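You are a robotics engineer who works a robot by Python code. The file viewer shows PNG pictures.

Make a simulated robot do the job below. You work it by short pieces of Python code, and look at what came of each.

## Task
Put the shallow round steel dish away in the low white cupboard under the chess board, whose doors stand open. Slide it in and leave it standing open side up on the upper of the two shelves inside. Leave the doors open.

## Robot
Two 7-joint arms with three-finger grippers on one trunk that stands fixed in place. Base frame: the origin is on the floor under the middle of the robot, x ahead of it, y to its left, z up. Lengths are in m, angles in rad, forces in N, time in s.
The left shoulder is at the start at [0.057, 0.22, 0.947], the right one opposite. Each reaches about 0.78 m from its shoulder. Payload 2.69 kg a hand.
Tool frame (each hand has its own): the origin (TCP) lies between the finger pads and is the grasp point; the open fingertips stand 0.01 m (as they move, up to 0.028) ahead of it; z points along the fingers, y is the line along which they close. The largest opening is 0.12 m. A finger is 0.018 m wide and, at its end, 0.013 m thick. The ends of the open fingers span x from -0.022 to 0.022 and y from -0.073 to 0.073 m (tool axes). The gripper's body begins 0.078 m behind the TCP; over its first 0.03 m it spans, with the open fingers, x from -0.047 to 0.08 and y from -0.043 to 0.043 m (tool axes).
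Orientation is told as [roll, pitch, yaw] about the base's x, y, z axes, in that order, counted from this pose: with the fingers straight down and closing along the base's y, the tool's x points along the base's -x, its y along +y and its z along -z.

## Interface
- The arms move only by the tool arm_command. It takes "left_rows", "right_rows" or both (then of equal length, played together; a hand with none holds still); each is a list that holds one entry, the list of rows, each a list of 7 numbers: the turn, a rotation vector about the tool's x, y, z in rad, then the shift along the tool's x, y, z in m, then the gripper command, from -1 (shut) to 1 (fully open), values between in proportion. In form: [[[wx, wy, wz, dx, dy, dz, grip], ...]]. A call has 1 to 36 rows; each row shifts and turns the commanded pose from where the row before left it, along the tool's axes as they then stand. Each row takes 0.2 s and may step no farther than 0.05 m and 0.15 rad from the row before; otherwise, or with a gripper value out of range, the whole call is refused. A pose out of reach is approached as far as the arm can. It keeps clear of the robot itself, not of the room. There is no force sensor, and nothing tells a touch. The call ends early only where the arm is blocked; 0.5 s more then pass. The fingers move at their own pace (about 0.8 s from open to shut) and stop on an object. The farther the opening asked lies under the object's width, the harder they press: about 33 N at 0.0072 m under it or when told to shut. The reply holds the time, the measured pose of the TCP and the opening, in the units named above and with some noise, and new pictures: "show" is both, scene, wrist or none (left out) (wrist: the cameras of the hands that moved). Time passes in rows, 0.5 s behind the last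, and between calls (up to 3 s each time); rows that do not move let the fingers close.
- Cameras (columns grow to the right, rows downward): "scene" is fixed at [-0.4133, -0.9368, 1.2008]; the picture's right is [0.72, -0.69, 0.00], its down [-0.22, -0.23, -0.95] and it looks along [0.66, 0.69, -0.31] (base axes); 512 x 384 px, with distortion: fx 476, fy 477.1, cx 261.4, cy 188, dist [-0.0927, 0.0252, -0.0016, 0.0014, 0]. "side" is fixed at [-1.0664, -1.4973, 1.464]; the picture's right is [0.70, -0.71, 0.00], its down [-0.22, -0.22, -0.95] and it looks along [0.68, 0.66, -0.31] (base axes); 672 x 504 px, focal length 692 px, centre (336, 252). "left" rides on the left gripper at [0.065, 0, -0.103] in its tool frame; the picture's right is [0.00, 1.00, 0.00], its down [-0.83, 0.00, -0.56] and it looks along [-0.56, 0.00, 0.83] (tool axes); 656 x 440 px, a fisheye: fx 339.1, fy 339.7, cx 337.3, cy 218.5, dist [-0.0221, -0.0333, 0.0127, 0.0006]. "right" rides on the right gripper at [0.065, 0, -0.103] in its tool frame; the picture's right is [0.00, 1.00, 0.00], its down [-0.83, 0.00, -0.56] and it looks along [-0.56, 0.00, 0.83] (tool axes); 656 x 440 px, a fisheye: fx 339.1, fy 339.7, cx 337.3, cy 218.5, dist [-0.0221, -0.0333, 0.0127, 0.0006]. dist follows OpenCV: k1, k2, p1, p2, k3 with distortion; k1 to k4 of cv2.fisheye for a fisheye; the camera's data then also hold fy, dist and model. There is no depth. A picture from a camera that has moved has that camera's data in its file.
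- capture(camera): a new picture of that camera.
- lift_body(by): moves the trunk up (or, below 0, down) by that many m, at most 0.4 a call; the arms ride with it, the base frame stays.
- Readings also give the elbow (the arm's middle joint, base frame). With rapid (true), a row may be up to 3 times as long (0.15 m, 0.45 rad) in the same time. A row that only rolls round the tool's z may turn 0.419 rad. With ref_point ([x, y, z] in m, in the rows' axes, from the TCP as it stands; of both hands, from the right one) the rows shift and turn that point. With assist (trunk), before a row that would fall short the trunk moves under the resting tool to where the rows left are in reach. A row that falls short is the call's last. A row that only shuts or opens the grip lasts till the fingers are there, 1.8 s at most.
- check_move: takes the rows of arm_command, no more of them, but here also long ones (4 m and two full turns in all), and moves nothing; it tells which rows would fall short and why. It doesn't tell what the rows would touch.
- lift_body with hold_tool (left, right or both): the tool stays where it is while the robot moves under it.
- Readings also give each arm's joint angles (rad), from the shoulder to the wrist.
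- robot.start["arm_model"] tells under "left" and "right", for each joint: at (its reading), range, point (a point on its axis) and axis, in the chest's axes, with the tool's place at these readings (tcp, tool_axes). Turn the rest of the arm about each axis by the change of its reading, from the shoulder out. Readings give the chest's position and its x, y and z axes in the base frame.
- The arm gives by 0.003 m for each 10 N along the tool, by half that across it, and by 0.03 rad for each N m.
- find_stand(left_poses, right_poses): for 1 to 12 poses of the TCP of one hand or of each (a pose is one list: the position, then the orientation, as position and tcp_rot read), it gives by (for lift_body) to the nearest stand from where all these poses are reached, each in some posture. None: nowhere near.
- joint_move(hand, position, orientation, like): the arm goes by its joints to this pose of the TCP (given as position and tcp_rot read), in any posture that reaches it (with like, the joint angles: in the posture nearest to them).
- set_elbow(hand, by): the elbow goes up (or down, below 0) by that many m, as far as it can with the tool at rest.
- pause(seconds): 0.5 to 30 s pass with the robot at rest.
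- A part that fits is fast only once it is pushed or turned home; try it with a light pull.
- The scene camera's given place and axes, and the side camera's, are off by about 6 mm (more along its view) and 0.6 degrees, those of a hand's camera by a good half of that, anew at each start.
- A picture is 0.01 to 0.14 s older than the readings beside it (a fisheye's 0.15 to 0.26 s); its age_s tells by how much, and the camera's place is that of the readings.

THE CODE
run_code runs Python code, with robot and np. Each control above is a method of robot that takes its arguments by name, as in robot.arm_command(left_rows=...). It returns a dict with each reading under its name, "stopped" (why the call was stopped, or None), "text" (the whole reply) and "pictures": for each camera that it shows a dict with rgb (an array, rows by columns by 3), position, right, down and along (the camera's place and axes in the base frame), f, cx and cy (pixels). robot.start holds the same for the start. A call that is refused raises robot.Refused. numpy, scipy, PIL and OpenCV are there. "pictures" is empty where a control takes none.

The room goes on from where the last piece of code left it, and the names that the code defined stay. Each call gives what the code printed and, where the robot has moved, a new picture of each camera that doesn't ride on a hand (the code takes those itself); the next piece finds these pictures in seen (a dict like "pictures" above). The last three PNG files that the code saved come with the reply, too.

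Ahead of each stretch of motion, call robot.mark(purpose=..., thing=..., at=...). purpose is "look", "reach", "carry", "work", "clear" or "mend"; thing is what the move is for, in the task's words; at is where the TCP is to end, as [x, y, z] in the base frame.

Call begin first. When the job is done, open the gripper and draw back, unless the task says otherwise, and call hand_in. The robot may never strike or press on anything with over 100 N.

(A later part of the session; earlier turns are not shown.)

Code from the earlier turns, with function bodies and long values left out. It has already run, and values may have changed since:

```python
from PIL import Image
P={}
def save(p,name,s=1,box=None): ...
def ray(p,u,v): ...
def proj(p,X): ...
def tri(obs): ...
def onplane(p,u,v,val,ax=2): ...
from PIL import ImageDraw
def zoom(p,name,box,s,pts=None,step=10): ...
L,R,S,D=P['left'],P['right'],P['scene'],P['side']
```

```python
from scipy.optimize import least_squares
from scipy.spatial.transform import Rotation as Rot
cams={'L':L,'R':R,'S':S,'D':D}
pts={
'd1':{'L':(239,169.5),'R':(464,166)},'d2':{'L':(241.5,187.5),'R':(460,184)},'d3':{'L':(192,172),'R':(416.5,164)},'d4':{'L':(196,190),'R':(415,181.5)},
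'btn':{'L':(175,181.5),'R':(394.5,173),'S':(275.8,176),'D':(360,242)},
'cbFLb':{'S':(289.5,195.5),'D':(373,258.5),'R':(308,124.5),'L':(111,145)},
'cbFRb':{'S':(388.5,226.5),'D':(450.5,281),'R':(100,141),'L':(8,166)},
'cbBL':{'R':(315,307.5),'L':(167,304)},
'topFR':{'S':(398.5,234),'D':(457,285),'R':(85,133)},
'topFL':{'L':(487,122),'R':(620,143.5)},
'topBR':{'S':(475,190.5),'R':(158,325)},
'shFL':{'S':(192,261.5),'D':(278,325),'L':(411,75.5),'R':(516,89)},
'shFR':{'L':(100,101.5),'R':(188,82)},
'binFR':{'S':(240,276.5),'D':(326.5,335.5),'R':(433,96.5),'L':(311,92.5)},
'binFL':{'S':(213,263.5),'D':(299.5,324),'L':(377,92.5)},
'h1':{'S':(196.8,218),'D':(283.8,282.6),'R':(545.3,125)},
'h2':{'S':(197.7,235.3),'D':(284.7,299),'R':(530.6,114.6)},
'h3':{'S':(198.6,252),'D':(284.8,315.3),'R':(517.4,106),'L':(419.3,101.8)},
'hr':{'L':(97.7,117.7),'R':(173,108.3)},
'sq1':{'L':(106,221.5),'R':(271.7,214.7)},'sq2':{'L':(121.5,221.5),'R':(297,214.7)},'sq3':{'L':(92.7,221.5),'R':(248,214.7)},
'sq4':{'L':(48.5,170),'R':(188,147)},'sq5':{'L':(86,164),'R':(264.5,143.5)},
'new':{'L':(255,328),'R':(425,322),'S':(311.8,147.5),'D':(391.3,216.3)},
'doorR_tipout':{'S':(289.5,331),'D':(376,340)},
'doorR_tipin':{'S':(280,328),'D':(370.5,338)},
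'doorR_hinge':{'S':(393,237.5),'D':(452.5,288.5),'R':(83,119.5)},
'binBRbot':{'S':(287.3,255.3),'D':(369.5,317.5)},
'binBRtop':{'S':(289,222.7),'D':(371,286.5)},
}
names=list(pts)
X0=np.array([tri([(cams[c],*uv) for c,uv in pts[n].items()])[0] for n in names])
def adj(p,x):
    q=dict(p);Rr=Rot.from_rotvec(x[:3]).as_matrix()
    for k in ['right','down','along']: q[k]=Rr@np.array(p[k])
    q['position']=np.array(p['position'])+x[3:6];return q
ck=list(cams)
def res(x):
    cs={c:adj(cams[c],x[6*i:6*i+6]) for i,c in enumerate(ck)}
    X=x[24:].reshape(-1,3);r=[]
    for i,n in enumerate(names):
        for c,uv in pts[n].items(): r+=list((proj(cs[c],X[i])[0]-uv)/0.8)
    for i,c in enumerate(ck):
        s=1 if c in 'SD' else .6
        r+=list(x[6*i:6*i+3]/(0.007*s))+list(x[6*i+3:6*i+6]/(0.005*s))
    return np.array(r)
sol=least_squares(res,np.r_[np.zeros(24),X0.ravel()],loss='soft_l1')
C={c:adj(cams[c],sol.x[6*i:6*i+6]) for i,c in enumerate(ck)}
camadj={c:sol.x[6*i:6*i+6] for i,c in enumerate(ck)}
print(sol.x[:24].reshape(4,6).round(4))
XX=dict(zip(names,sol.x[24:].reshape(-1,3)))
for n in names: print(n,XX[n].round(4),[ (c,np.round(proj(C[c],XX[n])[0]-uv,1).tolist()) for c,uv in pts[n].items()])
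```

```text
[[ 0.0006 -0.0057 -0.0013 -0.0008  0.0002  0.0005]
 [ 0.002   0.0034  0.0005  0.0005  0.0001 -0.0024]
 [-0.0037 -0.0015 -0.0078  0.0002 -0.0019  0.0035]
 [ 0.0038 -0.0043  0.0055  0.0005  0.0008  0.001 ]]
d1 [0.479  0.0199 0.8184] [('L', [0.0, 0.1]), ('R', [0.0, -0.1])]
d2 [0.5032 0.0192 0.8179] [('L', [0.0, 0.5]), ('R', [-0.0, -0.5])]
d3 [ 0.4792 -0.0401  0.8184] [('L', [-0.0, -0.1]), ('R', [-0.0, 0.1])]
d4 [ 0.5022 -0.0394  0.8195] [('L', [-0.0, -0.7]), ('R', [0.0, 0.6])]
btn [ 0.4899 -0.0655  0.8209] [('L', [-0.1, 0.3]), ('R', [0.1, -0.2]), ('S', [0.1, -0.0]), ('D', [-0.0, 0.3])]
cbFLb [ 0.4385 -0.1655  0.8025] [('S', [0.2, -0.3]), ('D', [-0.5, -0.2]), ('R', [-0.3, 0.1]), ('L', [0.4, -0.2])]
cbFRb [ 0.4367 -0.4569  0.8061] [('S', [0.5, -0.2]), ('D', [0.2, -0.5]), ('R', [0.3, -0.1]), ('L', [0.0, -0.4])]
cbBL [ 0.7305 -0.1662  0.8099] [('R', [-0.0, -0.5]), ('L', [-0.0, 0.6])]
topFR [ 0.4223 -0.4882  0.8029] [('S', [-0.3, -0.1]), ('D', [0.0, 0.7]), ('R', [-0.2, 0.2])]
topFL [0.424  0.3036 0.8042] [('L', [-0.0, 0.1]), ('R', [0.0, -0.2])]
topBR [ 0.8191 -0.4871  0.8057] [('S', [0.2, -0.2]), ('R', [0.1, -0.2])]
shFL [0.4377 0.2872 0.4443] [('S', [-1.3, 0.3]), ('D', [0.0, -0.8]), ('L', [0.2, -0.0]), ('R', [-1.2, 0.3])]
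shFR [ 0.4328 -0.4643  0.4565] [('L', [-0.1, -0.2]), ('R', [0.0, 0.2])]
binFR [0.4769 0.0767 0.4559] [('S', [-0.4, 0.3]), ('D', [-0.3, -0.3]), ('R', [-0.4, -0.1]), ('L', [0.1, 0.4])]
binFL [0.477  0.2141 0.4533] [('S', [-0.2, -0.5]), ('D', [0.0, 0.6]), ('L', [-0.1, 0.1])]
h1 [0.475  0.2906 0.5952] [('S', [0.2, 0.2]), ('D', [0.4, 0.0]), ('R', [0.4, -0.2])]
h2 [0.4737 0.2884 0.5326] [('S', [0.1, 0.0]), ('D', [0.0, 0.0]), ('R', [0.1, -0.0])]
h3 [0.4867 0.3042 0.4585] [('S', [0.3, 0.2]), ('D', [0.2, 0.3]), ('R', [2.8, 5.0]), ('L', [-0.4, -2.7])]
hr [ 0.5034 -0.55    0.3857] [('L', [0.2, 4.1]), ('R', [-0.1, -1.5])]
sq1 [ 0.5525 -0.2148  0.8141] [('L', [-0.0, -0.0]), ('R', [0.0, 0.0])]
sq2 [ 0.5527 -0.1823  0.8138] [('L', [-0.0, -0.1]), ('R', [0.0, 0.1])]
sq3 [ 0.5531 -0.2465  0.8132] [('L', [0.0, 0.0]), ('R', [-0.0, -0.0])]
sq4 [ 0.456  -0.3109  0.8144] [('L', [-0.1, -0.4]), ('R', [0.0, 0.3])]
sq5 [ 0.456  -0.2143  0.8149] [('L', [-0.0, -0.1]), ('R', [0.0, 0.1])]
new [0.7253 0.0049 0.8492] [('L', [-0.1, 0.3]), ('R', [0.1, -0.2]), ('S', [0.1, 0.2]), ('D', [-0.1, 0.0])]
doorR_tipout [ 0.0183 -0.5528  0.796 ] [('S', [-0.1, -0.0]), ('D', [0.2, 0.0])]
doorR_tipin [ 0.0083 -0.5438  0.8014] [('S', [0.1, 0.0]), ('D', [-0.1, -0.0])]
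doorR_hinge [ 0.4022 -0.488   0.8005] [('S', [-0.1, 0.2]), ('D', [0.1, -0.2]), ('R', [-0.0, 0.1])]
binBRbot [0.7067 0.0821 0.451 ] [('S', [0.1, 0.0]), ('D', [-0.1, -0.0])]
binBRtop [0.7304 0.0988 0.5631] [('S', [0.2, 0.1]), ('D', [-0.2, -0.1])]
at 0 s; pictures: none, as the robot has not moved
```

```python
def circ(c,r,n=120):
    t=np.linspace(0,2*np.pi,n,endpoint=False)
    return np.c_[c[0]+r*np.cos(t),c[1]+r*np.sin(t),np.full(n,c[2])]
def fitcirc(obs,x0):
    def f(x):
        r=[]
        for p,uvs in obs:
            q=proj(p,circ(x[:3],x[3],1440))
            for uv in uvs: r.append(np.min(np.linalg.norm(q-uv,axis=1)))
        return np.array(r)
    s=least_squares(f,x0,diff_step=1e-3,x_scale=0.01);return s.x,f(s.x).round(1)
rim=[(C['L'],[(194,222.5),(215,221),(236,224.5),(258,236),(276,255),(280,272),(276,290),(262,305),(240,309),(215,305),(195,295),(180,280),(171,262)]),
(C['R'],[(401,227),(420,217.5),(440,214),(462,217),(476,224),(375.5,260),(380,247),(379,281),(395,296),(415,302.5),(440,302),(460,294),(478,276)]),
(C['S'],[(261.5,152),(285,145.5),(312,152.5),(272,157),(290,159),(300,147),(270,147.3)]),
(C['D'],[(346.5,220),(391,221),(367,214.5)])]
x,r=fitcirc(rim,[0.59,-0.01,0.86,0.075]);print(x,r);rimx=x
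flo=[(C['L'],[(186,248),(190,264),(205,280),(225,287.5),(245,288),(262,283),(273,268)]),(C['R'],[(383,258),(390,274),(405,282),(425,283.5),(447,277),(465,262),(473,243),(470,227)])]
y,r=fitcirc(flo,[0.59,-0.01,0.83,0.06]);print(y,r)
pp=np.r_[circ(x[:3],x[3],60),circ(y[:3],y[3],60)]
zoom(L,'l.png',(140,180,320,330),5,proj(C['L'],pp))
zoom(R,'r.png',(340,180,520,330),5,proj(C['R'],pp))
zoom(S,'s.png',(245,130,325,185),12,proj(C['S'],pp))
```

```text
[ 0.59304033 -0.0106541   0.86120905  0.07388056] [0.1 0.4 0.6 0.8 1.  1.2 1.8 0.5 0.  0.1 0.1 0.7 0.8 0.1 0.1 0.5 1.  0.5
 0.8 1.3 0.4 1.  0.1 1.7 2.1 0.2 0.6 0.5 0.2 0.2 0.7 0.1 0.1 0.5 0.3 0.8]
[ 0.5934725  -0.01124605  0.83488226  0.06166824] [1.6 0.4 1.1 0.2 1.2 0.4 0.4 0.1 1.1 0.4 0.  0.2 0.2 0.4 0.5]
at 0 s; pictures: l.png, r.png, s.png
```

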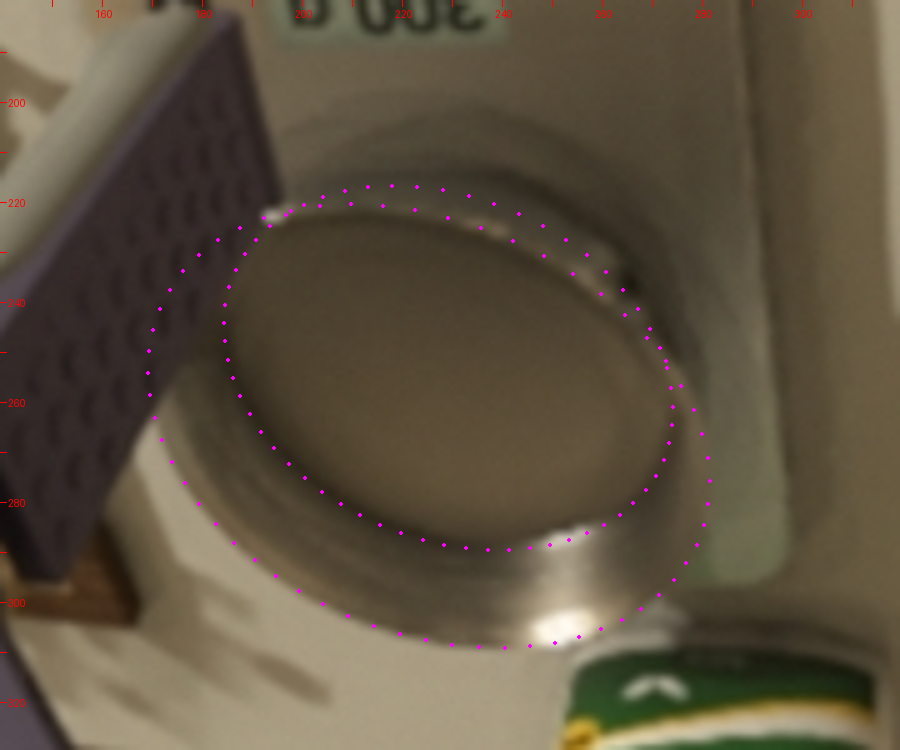

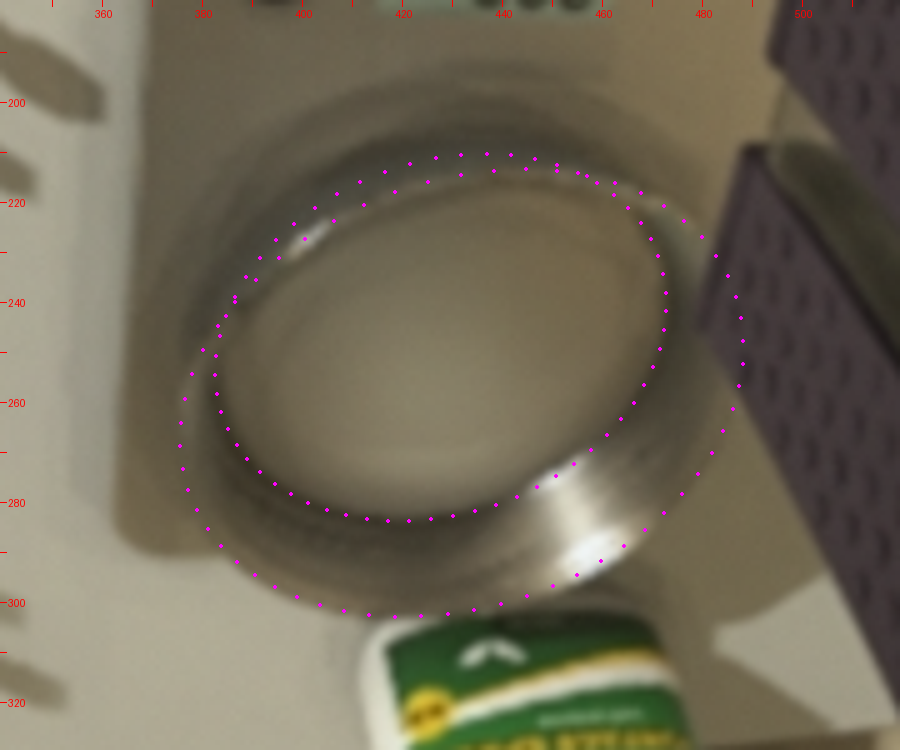

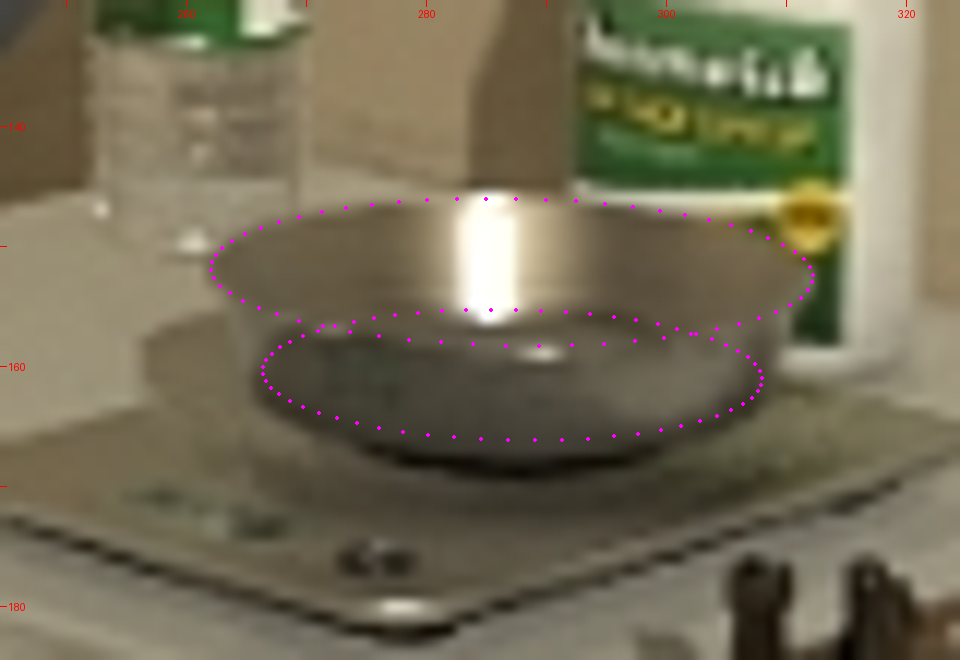

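```python
AM=robot.start['arm_model']
def chestT(r): return np.array(r['chest position']),np.array(r['chest axes']).T
def fk(hand,q,ch):
    m=AM[hand];Rm=np.eye(3);t=np.zeros(3);ps=[]
    for i in range(7):
        a=np.array(m['axis'][i]);a=a/np.linalg.norm(a);p=np.array(m['point'][i])
        ps.append(Rm@p+t)
        Ri=Rot.from_rotvec(a*(q[i]-m['at'][i])).as_matrix()
        t=t+Rm@(p-Ri@p);Rm=Rm@Ri
    cp,cR=ch
    return cp+cR@(Rm@np.array(m['tcp'])+t), cR@Rm@np.array(m['tool_axes']).T, np.array(ps)@cR.T+cp
ch0=chestT(robot.start)
p,Rm,ps=fk('right',robot.start['right_joint angles'],ch0);print(p,Rm.round(3),ps.round(3))
R0=np.diag([-1.,1,-1])
def rpy2R(r): return Rot.from_euler('xyz',r).as_matrix()@R0
def R2rpy(M): return Rot.from_matrix(M@R0.T).as_euler('xyz')
# overlay grid in y=0 plane
def overlay(p,name,box,s,X,labels=None):
    im=Image.fromarray(p['rgb']).crop(box);im=im.resize((int(im.width*s),int(im.height*s)),Image.BICUBIC);d=ImageDraw.Draw(im)
    for i,(u,v) in enumerate(proj(p,X)):
        x=(u+.5-box[0])*s;y=(v+.5-box[1])*s;d.ellipse([x-2,y-2,x+2,y+2],fill='magenta')
        if labels: d.text((x+3,y),labels[i],fill='cyan')
    im.save(name)
G=[(x,0,z) for x in np.arange(-0.2,0.41,0.1) for z in np.arange(0.2,1.41,0.1)]
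overlay(C['D'],'d.png',(130,70,420,504),2.6,G,['%.1f,%.1f'%(g[0],g[2]) for g in G])
overlay(C['S'],'s.png',(0,0,320,384),3,G,['%.1f,%.1f'%(g[0],g[2]) for g in G])
print('knee',tri([(C['S'],179,379),(C['D'],281,418.5)]),'hip',tri([(C['S'],70,341),(C['D'],208,369)]),'shoulder',tri([(C['S'],155,162),(C['D'],277.5,233.5)]))
```

```text
[ 0.38327442 -0.13354326  1.06833323] [[-1.     0.001  0.002]
 [ 0.001  1.    -0.001]
 [-0.002 -0.001 -1.   ]] [[ 0.057 -0.155  0.946]
 [ 0.057 -0.221  0.946]
 [ 0.107 -0.257  1.007]
 [ 0.235 -0.317  1.157]
 [ 0.291 -0.271  1.211]
 [ 0.383 -0.133  1.289]
 [ 0.383 -0.133  1.234]]
knee (array([ 0.1329, -0.072 ,  0.3405]), [0.0032, 0.0032]) hip (array([-0.144 , -0.1158,  0.6234]), [0.0003, 0.0003]) shoulder (array([ 0.0257, -0.2091,  0.9761]), [0.0005, 0.0005])
at 0 s; pictures: d.png, s.png
```

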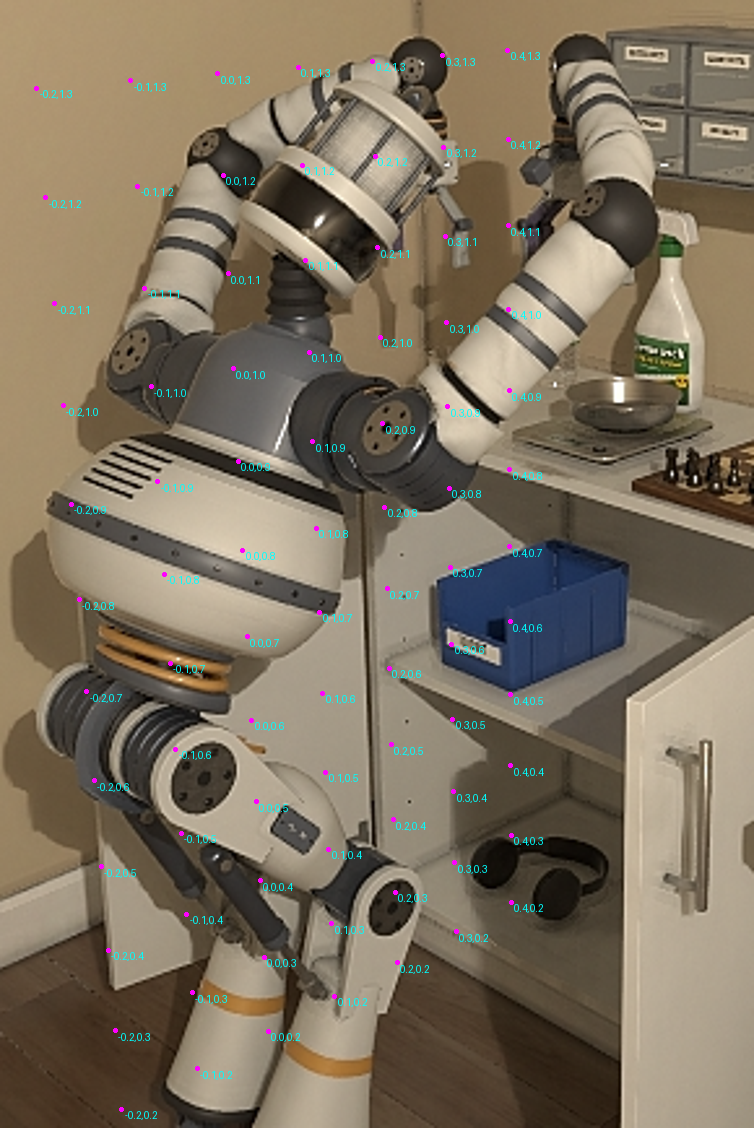

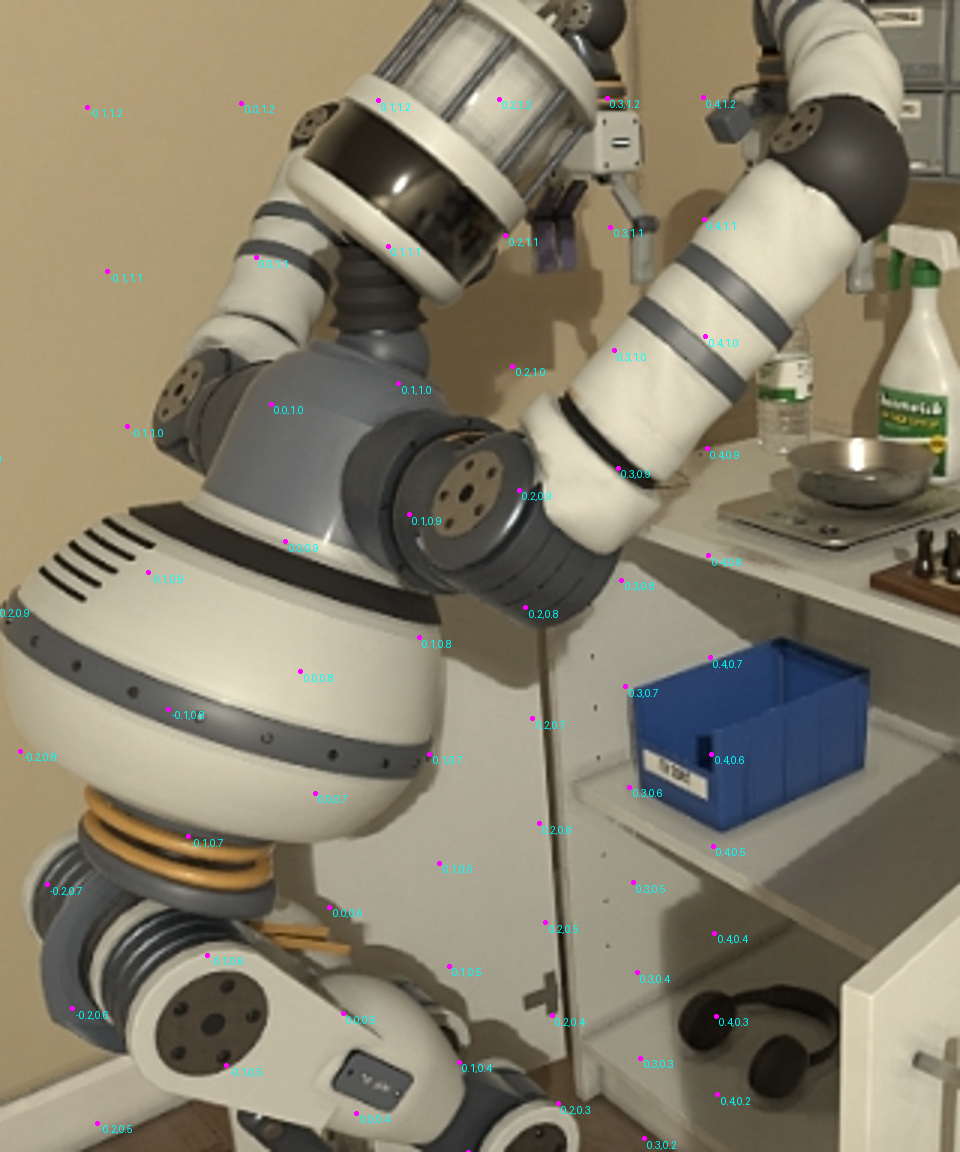

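```python
from scipy.spatial.transform import Slerp
DC=np.array([0.593,-0.011]);RIMZ=0.860;RR=0.0735;BASEZ=0.819
def pose_for(c,rimz,psi,alpha=np.radians(22),back=0.003):
    e=np.array([-np.sin(psi),np.cos(psi),0]);M=rpy2R([alpha,0,psi])
    p=np.array([c[0],c[1],rimz])-RR*e-back*M[:,2]
    return p,M
def rows_from(cur,poses,grips):
    rows=[];p,M=cur
    if np.isscalar(grips): grips=[grips]*len(poses)
    for (p2,M2),g in zip(poses,grips):
        rows.append([*Rot.from_matrix(M.T@M2).as_rotvec(),*(M.T@(p2-p)),float(g)]);p,M=p2,M2
    return [[float(v) for v in r] for r in rows]
def interp(a,b,n):
    s=Slerp([0,1],Rot.from_matrix([a[1],b[1]]))
    return [(a[0]+(b[0]-a[0])*t,s(t).as_matrix()) for t in np.linspace(0,1,n+1)[1:]]
cur=(np.array(robot.start['right_position']),rpy2R(robot.start['right_tcp_rot']))
d=np.radians
def route(p1,p2,p3,yd=-0.15,yp=-0.2,xp=0.57):
    return [pose_for(DC,RIMZ,p1,back=0.06),pose_for(DC,RIMZ,p1),pose_for(DC,RIMZ+0.04,p1),pose_for([0.42,-0.04],RIMZ+0.04,p1),pose_for([0.32,-0.08],RIMZ,p2),pose_for([0.32,yd],0.70,p2),pose_for([0.32,yp],0.54,p2),pose_for([0.45,yp],0.52,(p2+p3)/2),pose_for([xp,yp],0.51,p3),pose_for([xp,yp],0.494,p3)]
for ps_ in [(-45,-30,-80),(-30,-30,-60),(-90,-90,-90),(-60,-60,-60),(0,0,-70)]:
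    W=route(*d(ps_))
    r=robot.check_move(right_rows=[rows_from(cur,W,-0.3)]);print(ps_,r['text'],'\n')
print(r.keys())
```

```text
(-45, -30, -80) right hand would fall short: row 5, 6, 7, 8 (row 5: joint 4 at its end (1 is at the shoulder); short by 0.009 m and 0.017 rad; another posture of the arm reaches the last pose; with assist the robot looks for a place from which the rows are in reach) 

(-30, -30, -60) right hand would fall short: row 5, 6, 7, 8 (row 5: joint 4 at its end (1 is at the shoulder); short by 0.009 m and 0.0 rad; another posture of the arm reaches the last pose; with assist the robot looks for a place from which the rows are in reach) 

(-90, -90, -90) right hand would fall short: row 4, 5, 6, 7, 8, 9, 10 (row 4: joint 1, 7 at its end (1 is at the shoulder); short by 0.067 m and 0.0 rad; another posture of the arm reaches the last pose; with assist the robot looks for a place from which the rows are in reach) 

(-60, -60, -60) right hand would fall short: row 5, 6, 7, 8, 9 (row 5: joint 4 at its end (1 is at the shoulder); short by 0.044 m and 0.0 rad; another posture of the arm reaches the last pose; with assist the robot looks for a place from which the rows are in reach) 

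(0, 0, -70) every row is in reach 

dict_keys(['stopped', 'text', 'every row is in reach', 'pictures'])
at 0 s; pictures: scene, side
```

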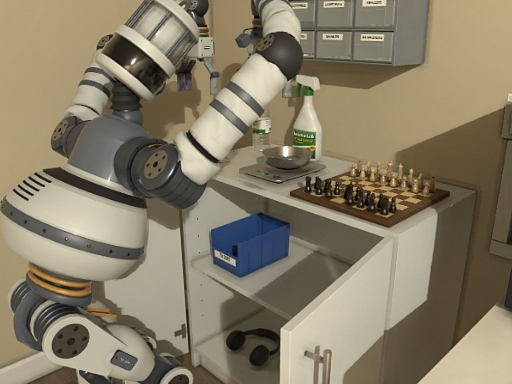

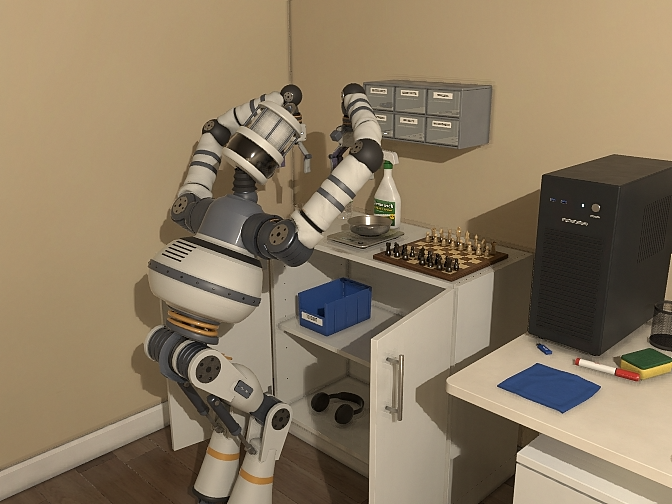

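```python
rng=np.array(AM['right']['range'])
def jac(hand,q,ch):
    m=AM[hand];Rm=np.eye(3);t=np.zeros(3);ps=[];ax=[]
    for i in range(7):
        a=np.array(m['axis'][i]);a=a/np.linalg.norm(a);p=np.array(m['point'][i])
        ps.append(Rm@p+t);ax.append(Rm@a)
        Ri=Rot.from_rotvec(a*(q[i]-m['at'][i])).as_matrix()
        t=t+Rm@(p-Ri@p);Rm=Rm@Ri
    cp,cR=ch;P_=cp+cR@(Rm@np.array(m['tcp'])+t);M=cR@Rm@np.array(m['tool_axes']).T
    ps=np.array(ps)@cR.T+cp;ax=np.array(ax)@cR.T
    return P_,M,ps,np.r_[np.cross(ax,P_-ps).T,ax.T]
def ik(q,pose,ch,mid=0.0,it=30):
    q=np.array(q,float);qm=rng.mean(1);w=(rng[:,1]-rng[:,0])/2
    for k in range(it):
        p,M,ps,J=jac('right',q,ch)
        e=np.r_[pose[0]-p,Rot.from_matrix(pose[1]@M.T).as_rotvec()]
        Jp=J.T@np.linalg.inv(J@J.T+1e-5*np.eye(6))
        dq=Jp@e
        if k<3: dq+=(np.eye(7)-Jp@J)@(-mid*((q-qm)/w)**3)
        q=np.clip(q+np.clip(dq,-.2,.2),rng[:,0],rng[:,1])
        if k>3 and np.linalg.norm(e)<1e-4:break
    return q,np.linalg.norm(e),ps
def boxd(p,lo,hi): return np.linalg.norm(np.maximum(np.maximum(np.array(lo)-p,p-np.array(hi)),0),axis=-1)
def clear(ps,tcp):
    seg=lambda a,b:a+np.linspace(0,1,15)[:,None]*(b-a)
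    A=np.r_[seg(ps[1],ps[3]),seg(ps[3],ps[5]),seg(ps[5],ps[5]+(tcp-ps[5])*0.6)]
    top=boxd(A,[0.423,-0.488,0.785],[0.82,0.304,0.803]).min()
    chess=boxd(A,[0.44,-0.46,0.8],[0.73,-0.165,0.885]).min()
    door=boxd(A,[0.0,-0.56,0.0],[0.82,-0.47,0.803]).min()
    return round(top,3),round(chess,3),round(door,3)
def sim(W,q0,start,ch,mid=0.0):
    q=q0;a=start
    for b in W:
        for ps_ in interp(a,b,8): q,e,ps=ik(q,ps_,ch,mid)
        print(b[0].round(3),'q',q.round(2),'e %.3f'%e,'elb',ps[3].round(2),'wr',ps[5].round(2),clear(ps,b[0]));a=b
    return q
q0=robot.start['right_joint angles']
for mid in [0,0.1]:
    sim(route(*d((0,0,-70))),q0,cur,ch0,mid);print()
```

```text
[ 0.593 -0.107  0.916] q [ 2.4   0.01  1.42  0.13 -0.99 -1.8   0.23] e 0.003 elb [ 0.33 -0.22  1.04] wr [ 0.59 -0.19  1.12] (np.float64(0.194), np.float64(0.115), np.float64(0.288))
[ 0.593 -0.086  0.863] q [ 2.23 -0.4   1.34  0.03 -1.07 -1.99 -0.23] e 0.818 elb [ 0.31 -0.08  0.98] wr [0.56 0.01 1.02] (np.float64(0.123), np.float64(0.123), np.float64(0.288))
[ 0.593 -0.086  0.903] q [ 2.38 -0.05  1.42  0.1  -0.99 -1.78  0.24] e 0.000 elb [ 0.34 -0.18  1.03] wr [ 0.59 -0.17  1.11] (np.float64(0.182), np.float64(0.11), np.float64(0.288))
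[ 0.42  -0.115  0.903] q [ 2.97  0.53  0.64  1.8  -0.4  -1.06  0.57] e 0.227 elb [ 0.24 -0.35  1.13] wr [ 0.44 -0.2   1.03] (np.float64(0.151), np.float64(0.072), np.float64(0.287))
[ 0.32  -0.155  0.863] q [ 2.97  1.06  1.04  2.26 -0.9  -1.2   1.04] e 0.000 elb [ 0.17 -0.46  1.06] wr [ 0.32 -0.24  1.07] (np.float64(0.175), np.float64(0.134), np.float64(0.238))
[ 0.32  -0.225  0.703] q [ 2.69  1.32  0.74  2.31 -1.36 -1.    0.82] e 0.000 elb [ 0.14 -0.5   0.98] wr [ 0.32 -0.31  0.91] (np.float64(0.103), np.float64(0.12), np.float64(0.156))
[ 0.32  -0.275  0.543] q [ 2.23  1.19  0.61  1.97 -1.43 -0.55  0.51] e 0.000 elb [ 0.18 -0.49  0.94] wr [ 0.32 -0.36  0.75] (np.float64(0.11), np.float64(0.131), np.float64(0.064))
[ 0.407 -0.261  0.523] q [ 2.14  0.97  0.64  1.82 -1.79 -0.33  1.53] e 0.000 elb [ 0.24 -0.45  0.93] wr [ 0.36 -0.33  0.73] (np.float64(0.084), np.float64(0.106), np.float64(0.083))
[ 0.5   -0.226  0.513] q [ 1.91  0.75  0.98  1.59 -2.13 -0.59  2.46] e 0.000 elb [ 0.28 -0.4   0.89] wr [ 0.42 -0.25  0.72] (np.float64(0.043), np.float64(0.066), np.float64(0.11))
[ 0.5   -0.226  0.497] q [ 1.87  0.73  0.98  1.54 -2.15 -0.56  2.47] e 0.000 elb [ 0.28 -0.4   0.88] wr [ 0.42 -0.25  0.7 ] (np.float64(0.052), np.float64(0.074), np.float64(0.107))

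[ 0.593 -0.107  0.916] q [ 2.4  -0.04  1.29  0.03 -0.87 -1.83  0.19] e 0.002 elb [ 0.33 -0.21  1.04] wr [ 0.59 -0.19  1.12] (np.float64(0.194), np.float64(0.115), np.float64(0.288))
[ 0.593 -0.086  0.863] q [ 2.2  -0.29  1.09  0.03 -0.77 -1.99 -0.06] e 0.632 elb [ 0.33 -0.11  0.96] wr [ 0.59 -0.05  1.  ] (np.float64(0.116), np.float64(0.101), np.float64(0.288))
[ 0.593 -0.086  0.903] q [ 2.39 -0.05  1.04  0.1  -0.61 -1.76  0.23] e 0.000 elb [ 0.34 -0.18  1.02] wr [ 0.59 -0.17  1.11] (np.float64(0.182), np.float64(0.11), np.float64(0.288))
[ 0.42  -0.115  0.903] q [ 2.38 -0.4   1.83  0.03  1.88  1.81 -3.  ] e 0.416 elb [ 0.31 -0.08  0.97] wr [0.57 0.01 1.  ] (np.float64(0.138), np.float64(0.114), np.float64(0.288))
[ 0.32  -0.155  0.863] q [ 1.97 -0.4   1.75  0.03  1.74  1.19 -3.  ] e 0.626 elb [ 0.3  -0.08  0.87] wr [0.55 0.01 0.79] (np.float64(0.0), np.float64(0.081), np.float64(0.288))
[ 0.32  -0.225  0.703] q [ 2.97 -0.4   2.57  0.03  2.86  2.01 -3.  ] e 2.011 elb [ 0.2  -0.09  1.16] wr [0.37 0.   1.35] (np.float64(0.178), np.float64(0.128), np.float64(0.288))
[ 0.32  -0.275  0.543] q [ 2.97 -0.4   2.57  0.03  2.86  2.01 -3.  ] e 2.074 elb [ 0.2  -0.09  1.16] wr [0.37 0.   1.35] (np.float64(0.103), np.float64(0.098), np.float64(0.288))
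[ 0.407 -0.261  0.523] q [ 2.97 -0.4   2.57  0.03  2.86  2.01 -3.  ] e 2.531 elb [ 0.2  -0.09  1.16] wr [0.37 0.   1.35] (np.float64(0.058), np.float64(0.047), np.float64(0.288))
[ 0.5   -0.226  0.513] q [ 2.97 -0.4   2.57  0.03  2.86  2.01 -3.  ] e 3.020 elb [ 0.2  -0.09  1.16] wr [0.37 0.   1.35] (np.float64(0.045), np.float64(0.031), np.float64(0.288))
[ 0.5   -0.226  0.497] q [ 2.97 -0.4   2.57  0.03  2.86  2.01 -3.  ] e 3.024 elb [ 0.2  -0.09  1.16] wr [0.37 0.   1.35] (np.float64(0.035), np.float64(0.031), np.float64(0.288))
at 0 s; pictures: none, as the robot has not moved
```

```python
print('wall cab',tri([(C['S'],393,65),(C['D'],459.5,147.5)]),tri([(C['S'],423,64),(C['D'],489,143)]))
def route2(p1,p2,p3,yd=0.0,yp=-0.1,xp=0.56):
    return [pose_for(DC,RIMZ,p1,back=0.06),pose_for(DC,RIMZ,p1),pose_for(DC,RIMZ+0.03,p1),pose_for([0.40,yd],RIMZ+0.03,p2),pose_for([0.32,yd],RIMZ,p2),pose_for([0.32,yd],0.77,p2),pose_for([0.33,yd],0.68,p2),pose_for([0.36,(yd+yp)/2],0.57,(p2+p3)/2),pose_for([0.42,yp],0.525,p3),pose_for([xp,yp],0.51,p3),pose_for([xp,yp],0.494,p3)]
def clear(ps,tcp):
    seg=lambda a,b:a+np.linspace(0,1,15)[:,None]*(b-a)
    A=np.r_[seg(ps[1],ps[3]),seg(ps[3],ps[5]),seg(ps[5],ps[5]+(tcp-ps[5])*0.6)]
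    return [round(float(boxd(A,lo,hi).min()),3) for lo,hi in [([0.423,-0.488,0.785],[0.82,0.304,0.803]),([0.44,-0.46,0.8],[0.73,-0.165,0.885]),([0.0,-0.56,0.0],[0.82,-0.47,0.803])]]
for ps_ in [(-15,-15,-80),(-25,-15,-90)]:
    W=route2(*d(ps_))
    r=robot.check_move(right_rows=[rows_from(cur,W,-0.3)]);print(ps_,r['text'])
    for mid in [0,0.1]: sim(W,q0,cur,ch0,mid);print()
```

```text
wall cab (array([ 0.7269, -0.2613,  1.1194]), [0.0007, 0.0007]) (array([ 0.8917, -0.2616,  1.1156]), [0.0012, 0.0012])
(-15, -15, -80) every row is in reach
[ 0.568 -0.104  0.916] q [ 2.5   0.39  1.38  0.98 -0.98 -1.48  0.86] e 0.000 elb [ 0.31 -0.31  1.06] wr [ 0.55 -0.18  1.12] [0.194, 0.116, 0.285]
[ 0.574 -0.083  0.863] q [ 2.42  0.38  1.35  1.05 -1.02 -1.35  0.9 ] e 0.000 elb [ 0.32 -0.3   1.03] wr [ 0.55 -0.16  1.07] [0.142, 0.078, 0.28]
[ 0.574 -0.083  0.893] q [ 2.46  0.35  1.37  0.98 -0.99 -1.42  0.88] e 0.000 elb [ 0.32 -0.29  1.05] wr [ 0.55 -0.16  1.1 ] [0.172, 0.103, 0.286]
[ 0.381 -0.072  0.893] q [ 2.71  0.75  1.37  2.03 -1.03 -1.2   1.49] e 0.000 elb [ 0.25 -0.4   1.08] wr [ 0.36 -0.15  1.1 ] [0.179, 0.128, 0.264]
[ 0.301 -0.072  0.863] q [ 2.77  0.83  1.36  2.38 -1.09 -1.09  1.75] e 0.000 elb [ 0.23 -0.42  1.08] wr [ 0.28 -0.15  1.07] [0.193, 0.171, 0.259]
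[ 0.301 -0.072  0.773] q [ 2.61  0.8   1.16  2.49 -1.48 -0.91  1.9 ] e 0.000 elb [ 0.25 -0.41  1.05] wr [ 0.28 -0.15  0.98] [0.141, 0.159, 0.244]
[ 0.311 -0.072  0.683] q [ 2.36  0.74  1.    2.43 -1.9  -0.81  2.02] e 0.000 elb [ 0.28 -0.4   1.  ] wr [ 0.29 -0.15  0.89] [0.122, 0.149, 0.206]
[ 0.305 -0.1    0.573] q [ 1.88  0.75  0.99  2.39 -2.61 -1.06  2.79] e 0.000 elb [ 0.28 -0.4   0.89] wr [ 0.24 -0.16  0.78] [0.162, 0.161, 0.107]
[ 0.347 -0.113  0.528] q [ 1.37  0.71  1.47  2.17 -2.72 -1.37  3.  ] e 0.000 elb [ 0.24 -0.39  0.79] wr [ 0.27 -0.13  0.73] [0.166, 0.189, 0.08]
[ 0.487 -0.113  0.513] q [ 1.51  0.55  1.55  1.62 -2.44 -1.1   2.68] e 0.000 elb [ 0.28 -0.35  0.8 ] wr [ 0.41 -0.13  0.72] [0.066, 0.088, 0.121]
[ 0.487 -0.113  0.497] q [ 1.49  0.53  1.54  1.57 -2.46 -1.06  2.68] e 0.000 elb [ 0.28 -0.34  0.8 ] wr [ 0.41 -0.13  0.7 ] [0.078, 0.1, 0.125]

[ 0.568 -0.104  0.916] q [ 2.53  0.38  1.32  0.98 -0.92 -1.46  0.84] e 0.000 elb [ 0.31 -0.3   1.06] wr [ 0.55 -0.18  1.12] [0.194, 0.116, 0.286]
[ 0.574 -0.083  0.863] q [ 2.48  0.36  1.23  1.05 -0.91 -1.31  0.86] e 0.000 elb [ 0.32 -0.3   1.05] wr [ 0.55 -0.16  1.07] [0.142, 0.078, 0.285]
[ 0.574 -0.083  0.893] q [ 2.53  0.33  1.22  0.98 -0.86 -1.37  0.84] e 0.000 elb [ 0.32 -0.29  1.06] wr [ 0.55 -0.16  1.1 ] [0.172, 0.103, 0.287]
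[ 0.381 -0.072  0.893] q [ 2.73  0.74  1.35  2.03 -1.02 -1.19  1.49] e 0.000 elb [ 0.25 -0.4   1.08] wr [ 0.36 -0.15  1.1 ] [0.179, 0.128, 0.266]
[ 0.301 -0.072  0.863] q [ 2.62  0.84  1.52  2.38 -1.15 -1.19  1.8 ] e 0.000 elb [ 0.24 -0.42  1.06] wr [ 0.28 -0.15  1.07] [0.193, 0.171, 0.246]
[ 0.301 -0.072  0.773] q [ 2.38  0.85  1.4   2.49 -1.53 -1.09  1.91] e 0.000 elb [ 0.26 -0.42  1.  ] wr [ 0.28 -0.15  0.98] [0.141, 0.159, 0.208]
[ 0.311 -0.072  0.683] q [ 2.12  0.82  1.26  2.43 -1.9  -1.01  1.94] e 0.000 elb [ 0.28 -0.42  0.95] wr [ 0.29 -0.15  0.89] [0.122, 0.149, 0.153]
[ 0.305 -0.1    0.573] q [ 1.57  0.84  1.32  2.39 -2.59 -1.19  2.56] e 0.000 elb [ 0.24 -0.42  0.84] wr [ 0.24 -0.16  0.78] [0.174, 0.195, 0.06]
[ 0.347 -0.113  0.528] q [ 1.26  0.72  1.59  2.17 -2.75 -1.4   2.92] e 0.000 elb [ 0.22 -0.39  0.77] wr [ 0.27 -0.13  0.73] [0.166, 0.19, 0.079]
[ 0.487 -0.113  0.513] q [ 1.46  0.55  1.62  1.62 -2.46 -1.13  2.64] e 0.000 elb [ 0.27 -0.35  0.79] wr [ 0.41 -0.13  0.72] [0.068, 0.09, 0.121]
[ 0.487 -0.113  0.497] q [ 1.5   0.53  1.52  1.57 -2.45 -1.05  2.69] e 0.000 elb [ 0.28 -0.34  0.8 ] wr [ 0.41 -0.13  0.7 ] [0.077, 0.099, 0.125]

(-25, -15, -90) every row is in reach
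[ 0.552 -0.098  0.916] q [ 2.57  0.46  1.34  1.2  -1.01 -1.37  1.15] e 0.000 elb [ 0.3  -0.33  1.07] wr [ 0.52 -0.17  1.12] [0.194, 0.118, 0.282]
[ 0.561 -0.079  0.863] q [ 2.48  0.44  1.3   1.24 -1.05 -1.25  1.17] e 0.000 elb [ 0.31 -0.32  1.05] wr [ 0.53 -0.15  1.07] [0.142, 0.082, 0.278]
[ 0.561 -0.079  0.893] q [ 2.52  0.41  1.33  1.17 -1.03 -1.32  1.16] e 0.000 elb [ 0.31 -0.31  1.06] wr [ 0.53 -0.15  1.1 ] [0.172, 0.106, 0.284]
[ 0.381 -0.072  0.893] q [ 2.72  0.74  1.36  2.03 -1.02 -1.2   1.49] e 0.000 elb [ 0.25 -0.4   1.08] wr [ 0.36 -0.15  1.1 ] [0.179, 0.128, 0.265]
[ 0.301 -0.072  0.863] q [ 2.78  0.83  1.35  2.38 -1.09 -1.08  1.75] e 0.000 elb [ 0.23 -0.42  1.08] wr [ 0.28 -0.15  1.07] [0.193, 0.171, 0.259]
[ 0.301 -0.072  0.773] q [ 2.61  0.8   1.16  2.49 -1.48 -0.91  1.9 ] e 0.000 elb [ 0.25 -0.41  1.05] wr [ 0.28 -0.15  0.98] [0.141, 0.159, 0.245]
[ 0.311 -0.072  0.683] q [ 2.37  0.73  0.99  2.43 -1.9  -0.81  2.02] e 0.000 elb [ 0.28 -0.4   1.  ] wr [ 0.29 -0.15  0.89] [0.122, 0.149, 0.208]
[ 0.301 -0.095  0.573] q [ 1.85  0.71  1.    2.4  -2.64 -1.14  2.92] e 0.000 elb [ 0.28 -0.39  0.88] wr [ 0.24 -0.15  0.78] [0.157, 0.155, 0.109]
[ 0.345 -0.1    0.528] q [ 1.13  0.61  1.73  2.14 -2.82 -1.56  3.  ] e 0.000 elb [ 0.21 -0.36  0.74] wr [ 0.26 -0.1   0.73] [0.168, 0.198, 0.105]
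[ 0.485 -0.1    0.513] q [ 1.31  0.46  1.83  1.6  -2.6  -1.3   2.72] e 0.000 elb [ 0.26 -0.32  0.76] wr [ 0.4  -0.1   0.72] [0.071, 0.101, 0.145]
[ 0.485 -0.1    0.497] q [ 1.29  0.44  1.81  1.55 -2.62 -1.26  2.72] e 0.000 elb [ 0.26 -0.32  0.76] wr [ 0.4 -0.1  0.7] [0.086, 0.112, 0.15]

[ 0.552 -0.098  0.916] q [ 2.58  0.46  1.31  1.2  -0.99 -1.36  1.14] e 0.000 elb [ 0.3  -0.33  1.07] wr [ 0.52 -0.17  1.12] [0.194, 0.118, 0.283]
[ 0.561 -0.079  0.863] q [ 2.5   0.43  1.26  1.24 -1.02 -1.23  1.16] e 0.000 elb [ 0.31 -0.32  1.05] wr [ 0.53 -0.15  1.07] [0.142, 0.082, 0.281]
[ 0.561 -0.079  0.893] q [ 2.55  0.4   1.27  1.17 -0.97 -1.29  1.14] e 0.000 elb [ 0.31 -0.31  1.07] wr [ 0.53 -0.15  1.1 ] [0.172, 0.106, 0.285]
[ 0.381 -0.072  0.893] q [ 2.68  0.75  1.41  2.03 -1.05 -1.23  1.51] e 0.000 elb [ 0.25 -0.4   1.07] wr [ 0.36 -0.15  1.1 ] [0.179, 0.128, 0.261]
[ 0.301 -0.072  0.863] q [ 2.61  0.84  1.54  2.38 -1.15 -1.2   1.81] e 0.000 elb [ 0.24 -0.42  1.05] wr [ 0.28 -0.15  1.07] [0.193, 0.171, 0.244]
[ 0.301 -0.072  0.773] q [ 2.37  0.85  1.41  2.49 -1.53 -1.09  1.91] e 0.000 elb [ 0.26 -0.42  1.  ] wr [ 0.28 -0.15  0.98] [0.141, 0.159, 0.207]
[ 0.311 -0.072  0.683] q [ 2.12  0.82  1.27  2.43 -1.9  -1.01  1.94] e 0.000 elb [ 0.28 -0.42  0.95] wr [ 0.29 -0.15  0.89] [0.122, 0.149, 0.153]
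[ 0.301 -0.095  0.573] q [ 1.53  0.81  1.34  2.4  -2.63 -1.27  2.67] e 0.000 elb [ 0.24 -0.41  0.83] wr [ 0.24 -0.15  0.78] [0.181, 0.197, 0.063]
[ 0.345 -0.1    0.528] q [ 1.13  0.61  1.73  2.14 -2.82 -1.56  3.  ] e 0.000 elb [ 0.21 -0.36  0.74] wr [ 0.26 -0.1   0.73] [0.168, 0.198, 0.105]
[ 0.485 -0.1    0.513] q [ 1.41  0.47  1.69  1.6  -2.54 -1.25  2.8 ] e 0.000 elb [ 0.27 -0.33  0.78] wr [ 0.4  -0.1   0.72] [0.07, 0.097, 0.142]
[ 0.485 -0.1    0.497] q [ 1.47  0.46  1.56  1.55 -2.51 -1.17  2.87] e 0.000 elb [ 0.28 -0.32  0.79] wr [ 0.4 -0.1  0.7] [0.08, 0.103, 0.145]
at 0 s; pictures: scene, side
```

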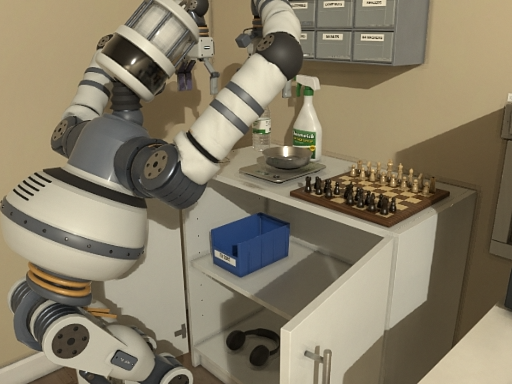

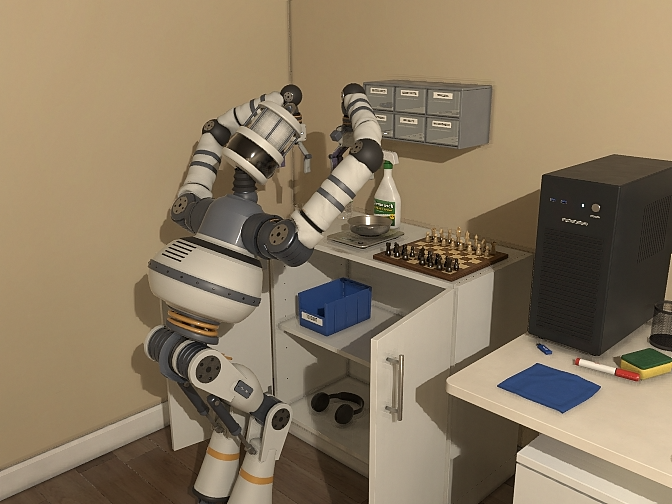

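```python
def ease(n):
    t=np.linspace(0,1,n+1)[1:];return 0.35*t+0.65*(t*t*(3-2*t))
def bez(Pts,t):
    Pts=np.array(Pts,float)
    while len(Pts)>1: Pts=Pts[:-1]*(1-t)+Pts[1:]*t
    return Pts[0]
def status(r):
    print('stopped',r['stopped'],'t',r['time_s'])
    for k in ['right_position','right_tcp_rot','right_opening','right_joint angles','right_elbow','chest position','left_position']: print(k,r[k])
def go(poses,grips,show='wrist'):
    global cur,last
    rows=rows_from(cur,poses,grips)
    r=robot.arm_command(right_rows=[rows],show=show);last=r
    cur=poses[-1];status(r);print('cmd',cur[0].round(4),R2rpy(cur[1]).round(3));return r
PSI=d(-15)
pre=pose_for(DC,RIMZ,PSI,back=0.06)
s=Slerp([0,1],Rot.from_matrix([cur[1],pre[1]]))
poses=[(bez([cur[0],pre[0]-0.06*pre[1][:,2],pre[0]],t),s(min(1,t*1.1)).as_matrix()) for t in ease(10)]
robot.mark(purpose='reach',thing='shallow round steel dish',at=[float(v) for v in pose_for(DC,RIMZ,PSI)[0]])
r=go(poses,[0.6,0.2,-0.2]+[-0.4]*7)
H1=robot.capture(camera='right')['pictures']['right']
pp=circ([*DC,RIMZ],0.074,90)
zoom(H1,'r.png',(0,0,656,440),2,proj(H1,pp),step=20)
```

```text
stopped None t 2.5
right_position [0.5659, -0.1045, 0.9137]
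right_tcp_rot [0.38, -0.003, -0.264]
right_opening 0.0362
right_joint angles [2.499, 0.403, 1.384, 1.005, -0.99, -1.473, 0.874]
right_elbow [0.3158, -0.3111, 1.056]
chest position [0.039, 0.0006, 0.957]
left_position [0.3849, 0.1312, 1.0528]
cmd [ 0.5682 -0.1037  0.9156] [ 0.384  0.    -0.262]
at 3 s; pictures: scene, side, r.png
```

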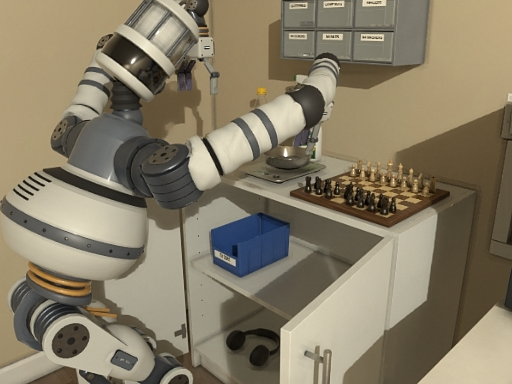

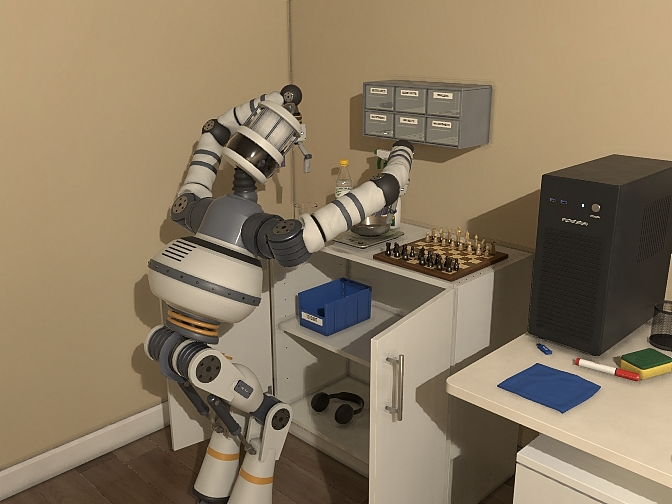

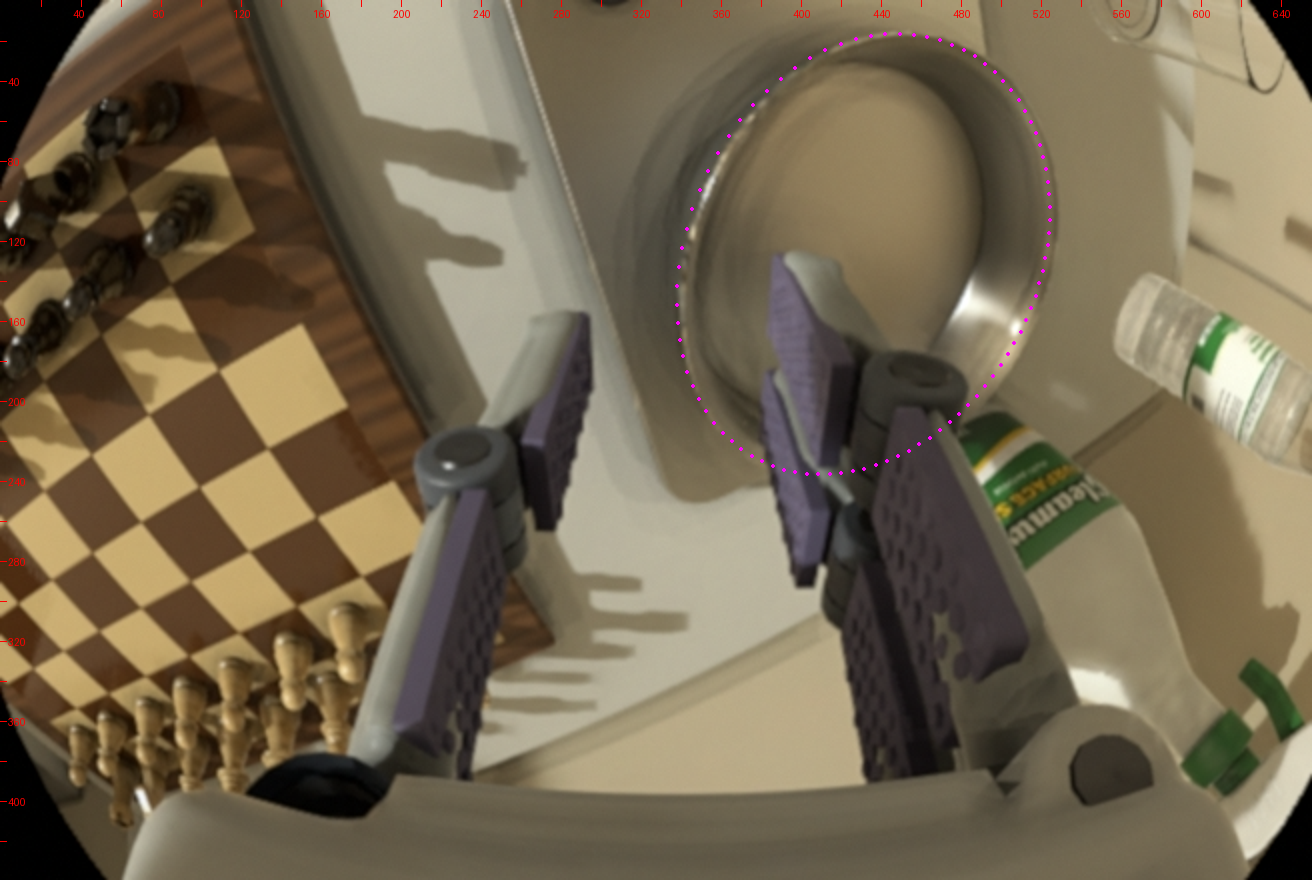

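```python
def meas(r): return np.array(r['right_position']),rpy2R(r['right_tcp_rot'])
def toolcam(p):
    q=dict(p);q['position']=np.array([0.065,0,-0.103]);a=np.arctan2(0.5575,0.83)
    q['right']=np.array([0,1.,0]);q['down']=np.array([-np.cos(a),0,-np.sin(a)]);q['along']=np.array([-np.sin(a),0,np.cos(a)]);return q
TC=toolcam(H1)
for uv,x in [((293,156),0.009),((295.5,192),-0.009),((385,127),0.022),((383.5,168),0.004),((381,186),-0.004),((381,216),-0.022),((270,223),0.009),((277,263),-0.009)]:
    print(uv,onplane(TC,*uv,x,0))
# apply fitted mount offset
M0=rpy2R(robot.start['right_tcp_rot'])
mount=np.r_[M0.T@camadj['R'][:3],M0.T@camadj['R'][3:]]
def fixR(p,M): return adj(p,np.r_[M@mount[:3],M@mount[3:]])
H1f=fixR(H1,meas(last)[1])
zoom(H1,'r.png',(310,0,550,260),4.5,proj(H1f,pp))
zoom(seen['scene'],'s.png',(245,90,345,190),9,proj(C['S'],pp))
```

```text
(293, 156) [ 0.009  -0.0185  0.0272]
(295.5, 192) [-0.009  -0.0187  0.0284]
(385, 127) [0.022  0.0192 0.0269]
(383.5, 168) [0.004  0.0195 0.026 ]
(381, 186) [-0.004   0.0188  0.0248]
(381, 216) [-0.022   0.0205  0.0286]
(270, 223) [ 0.009  -0.0198 -0.022 ]
(277, 263) [-0.009  -0.02   -0.0193]
at 3 s; pictures: r.png, s.png
```

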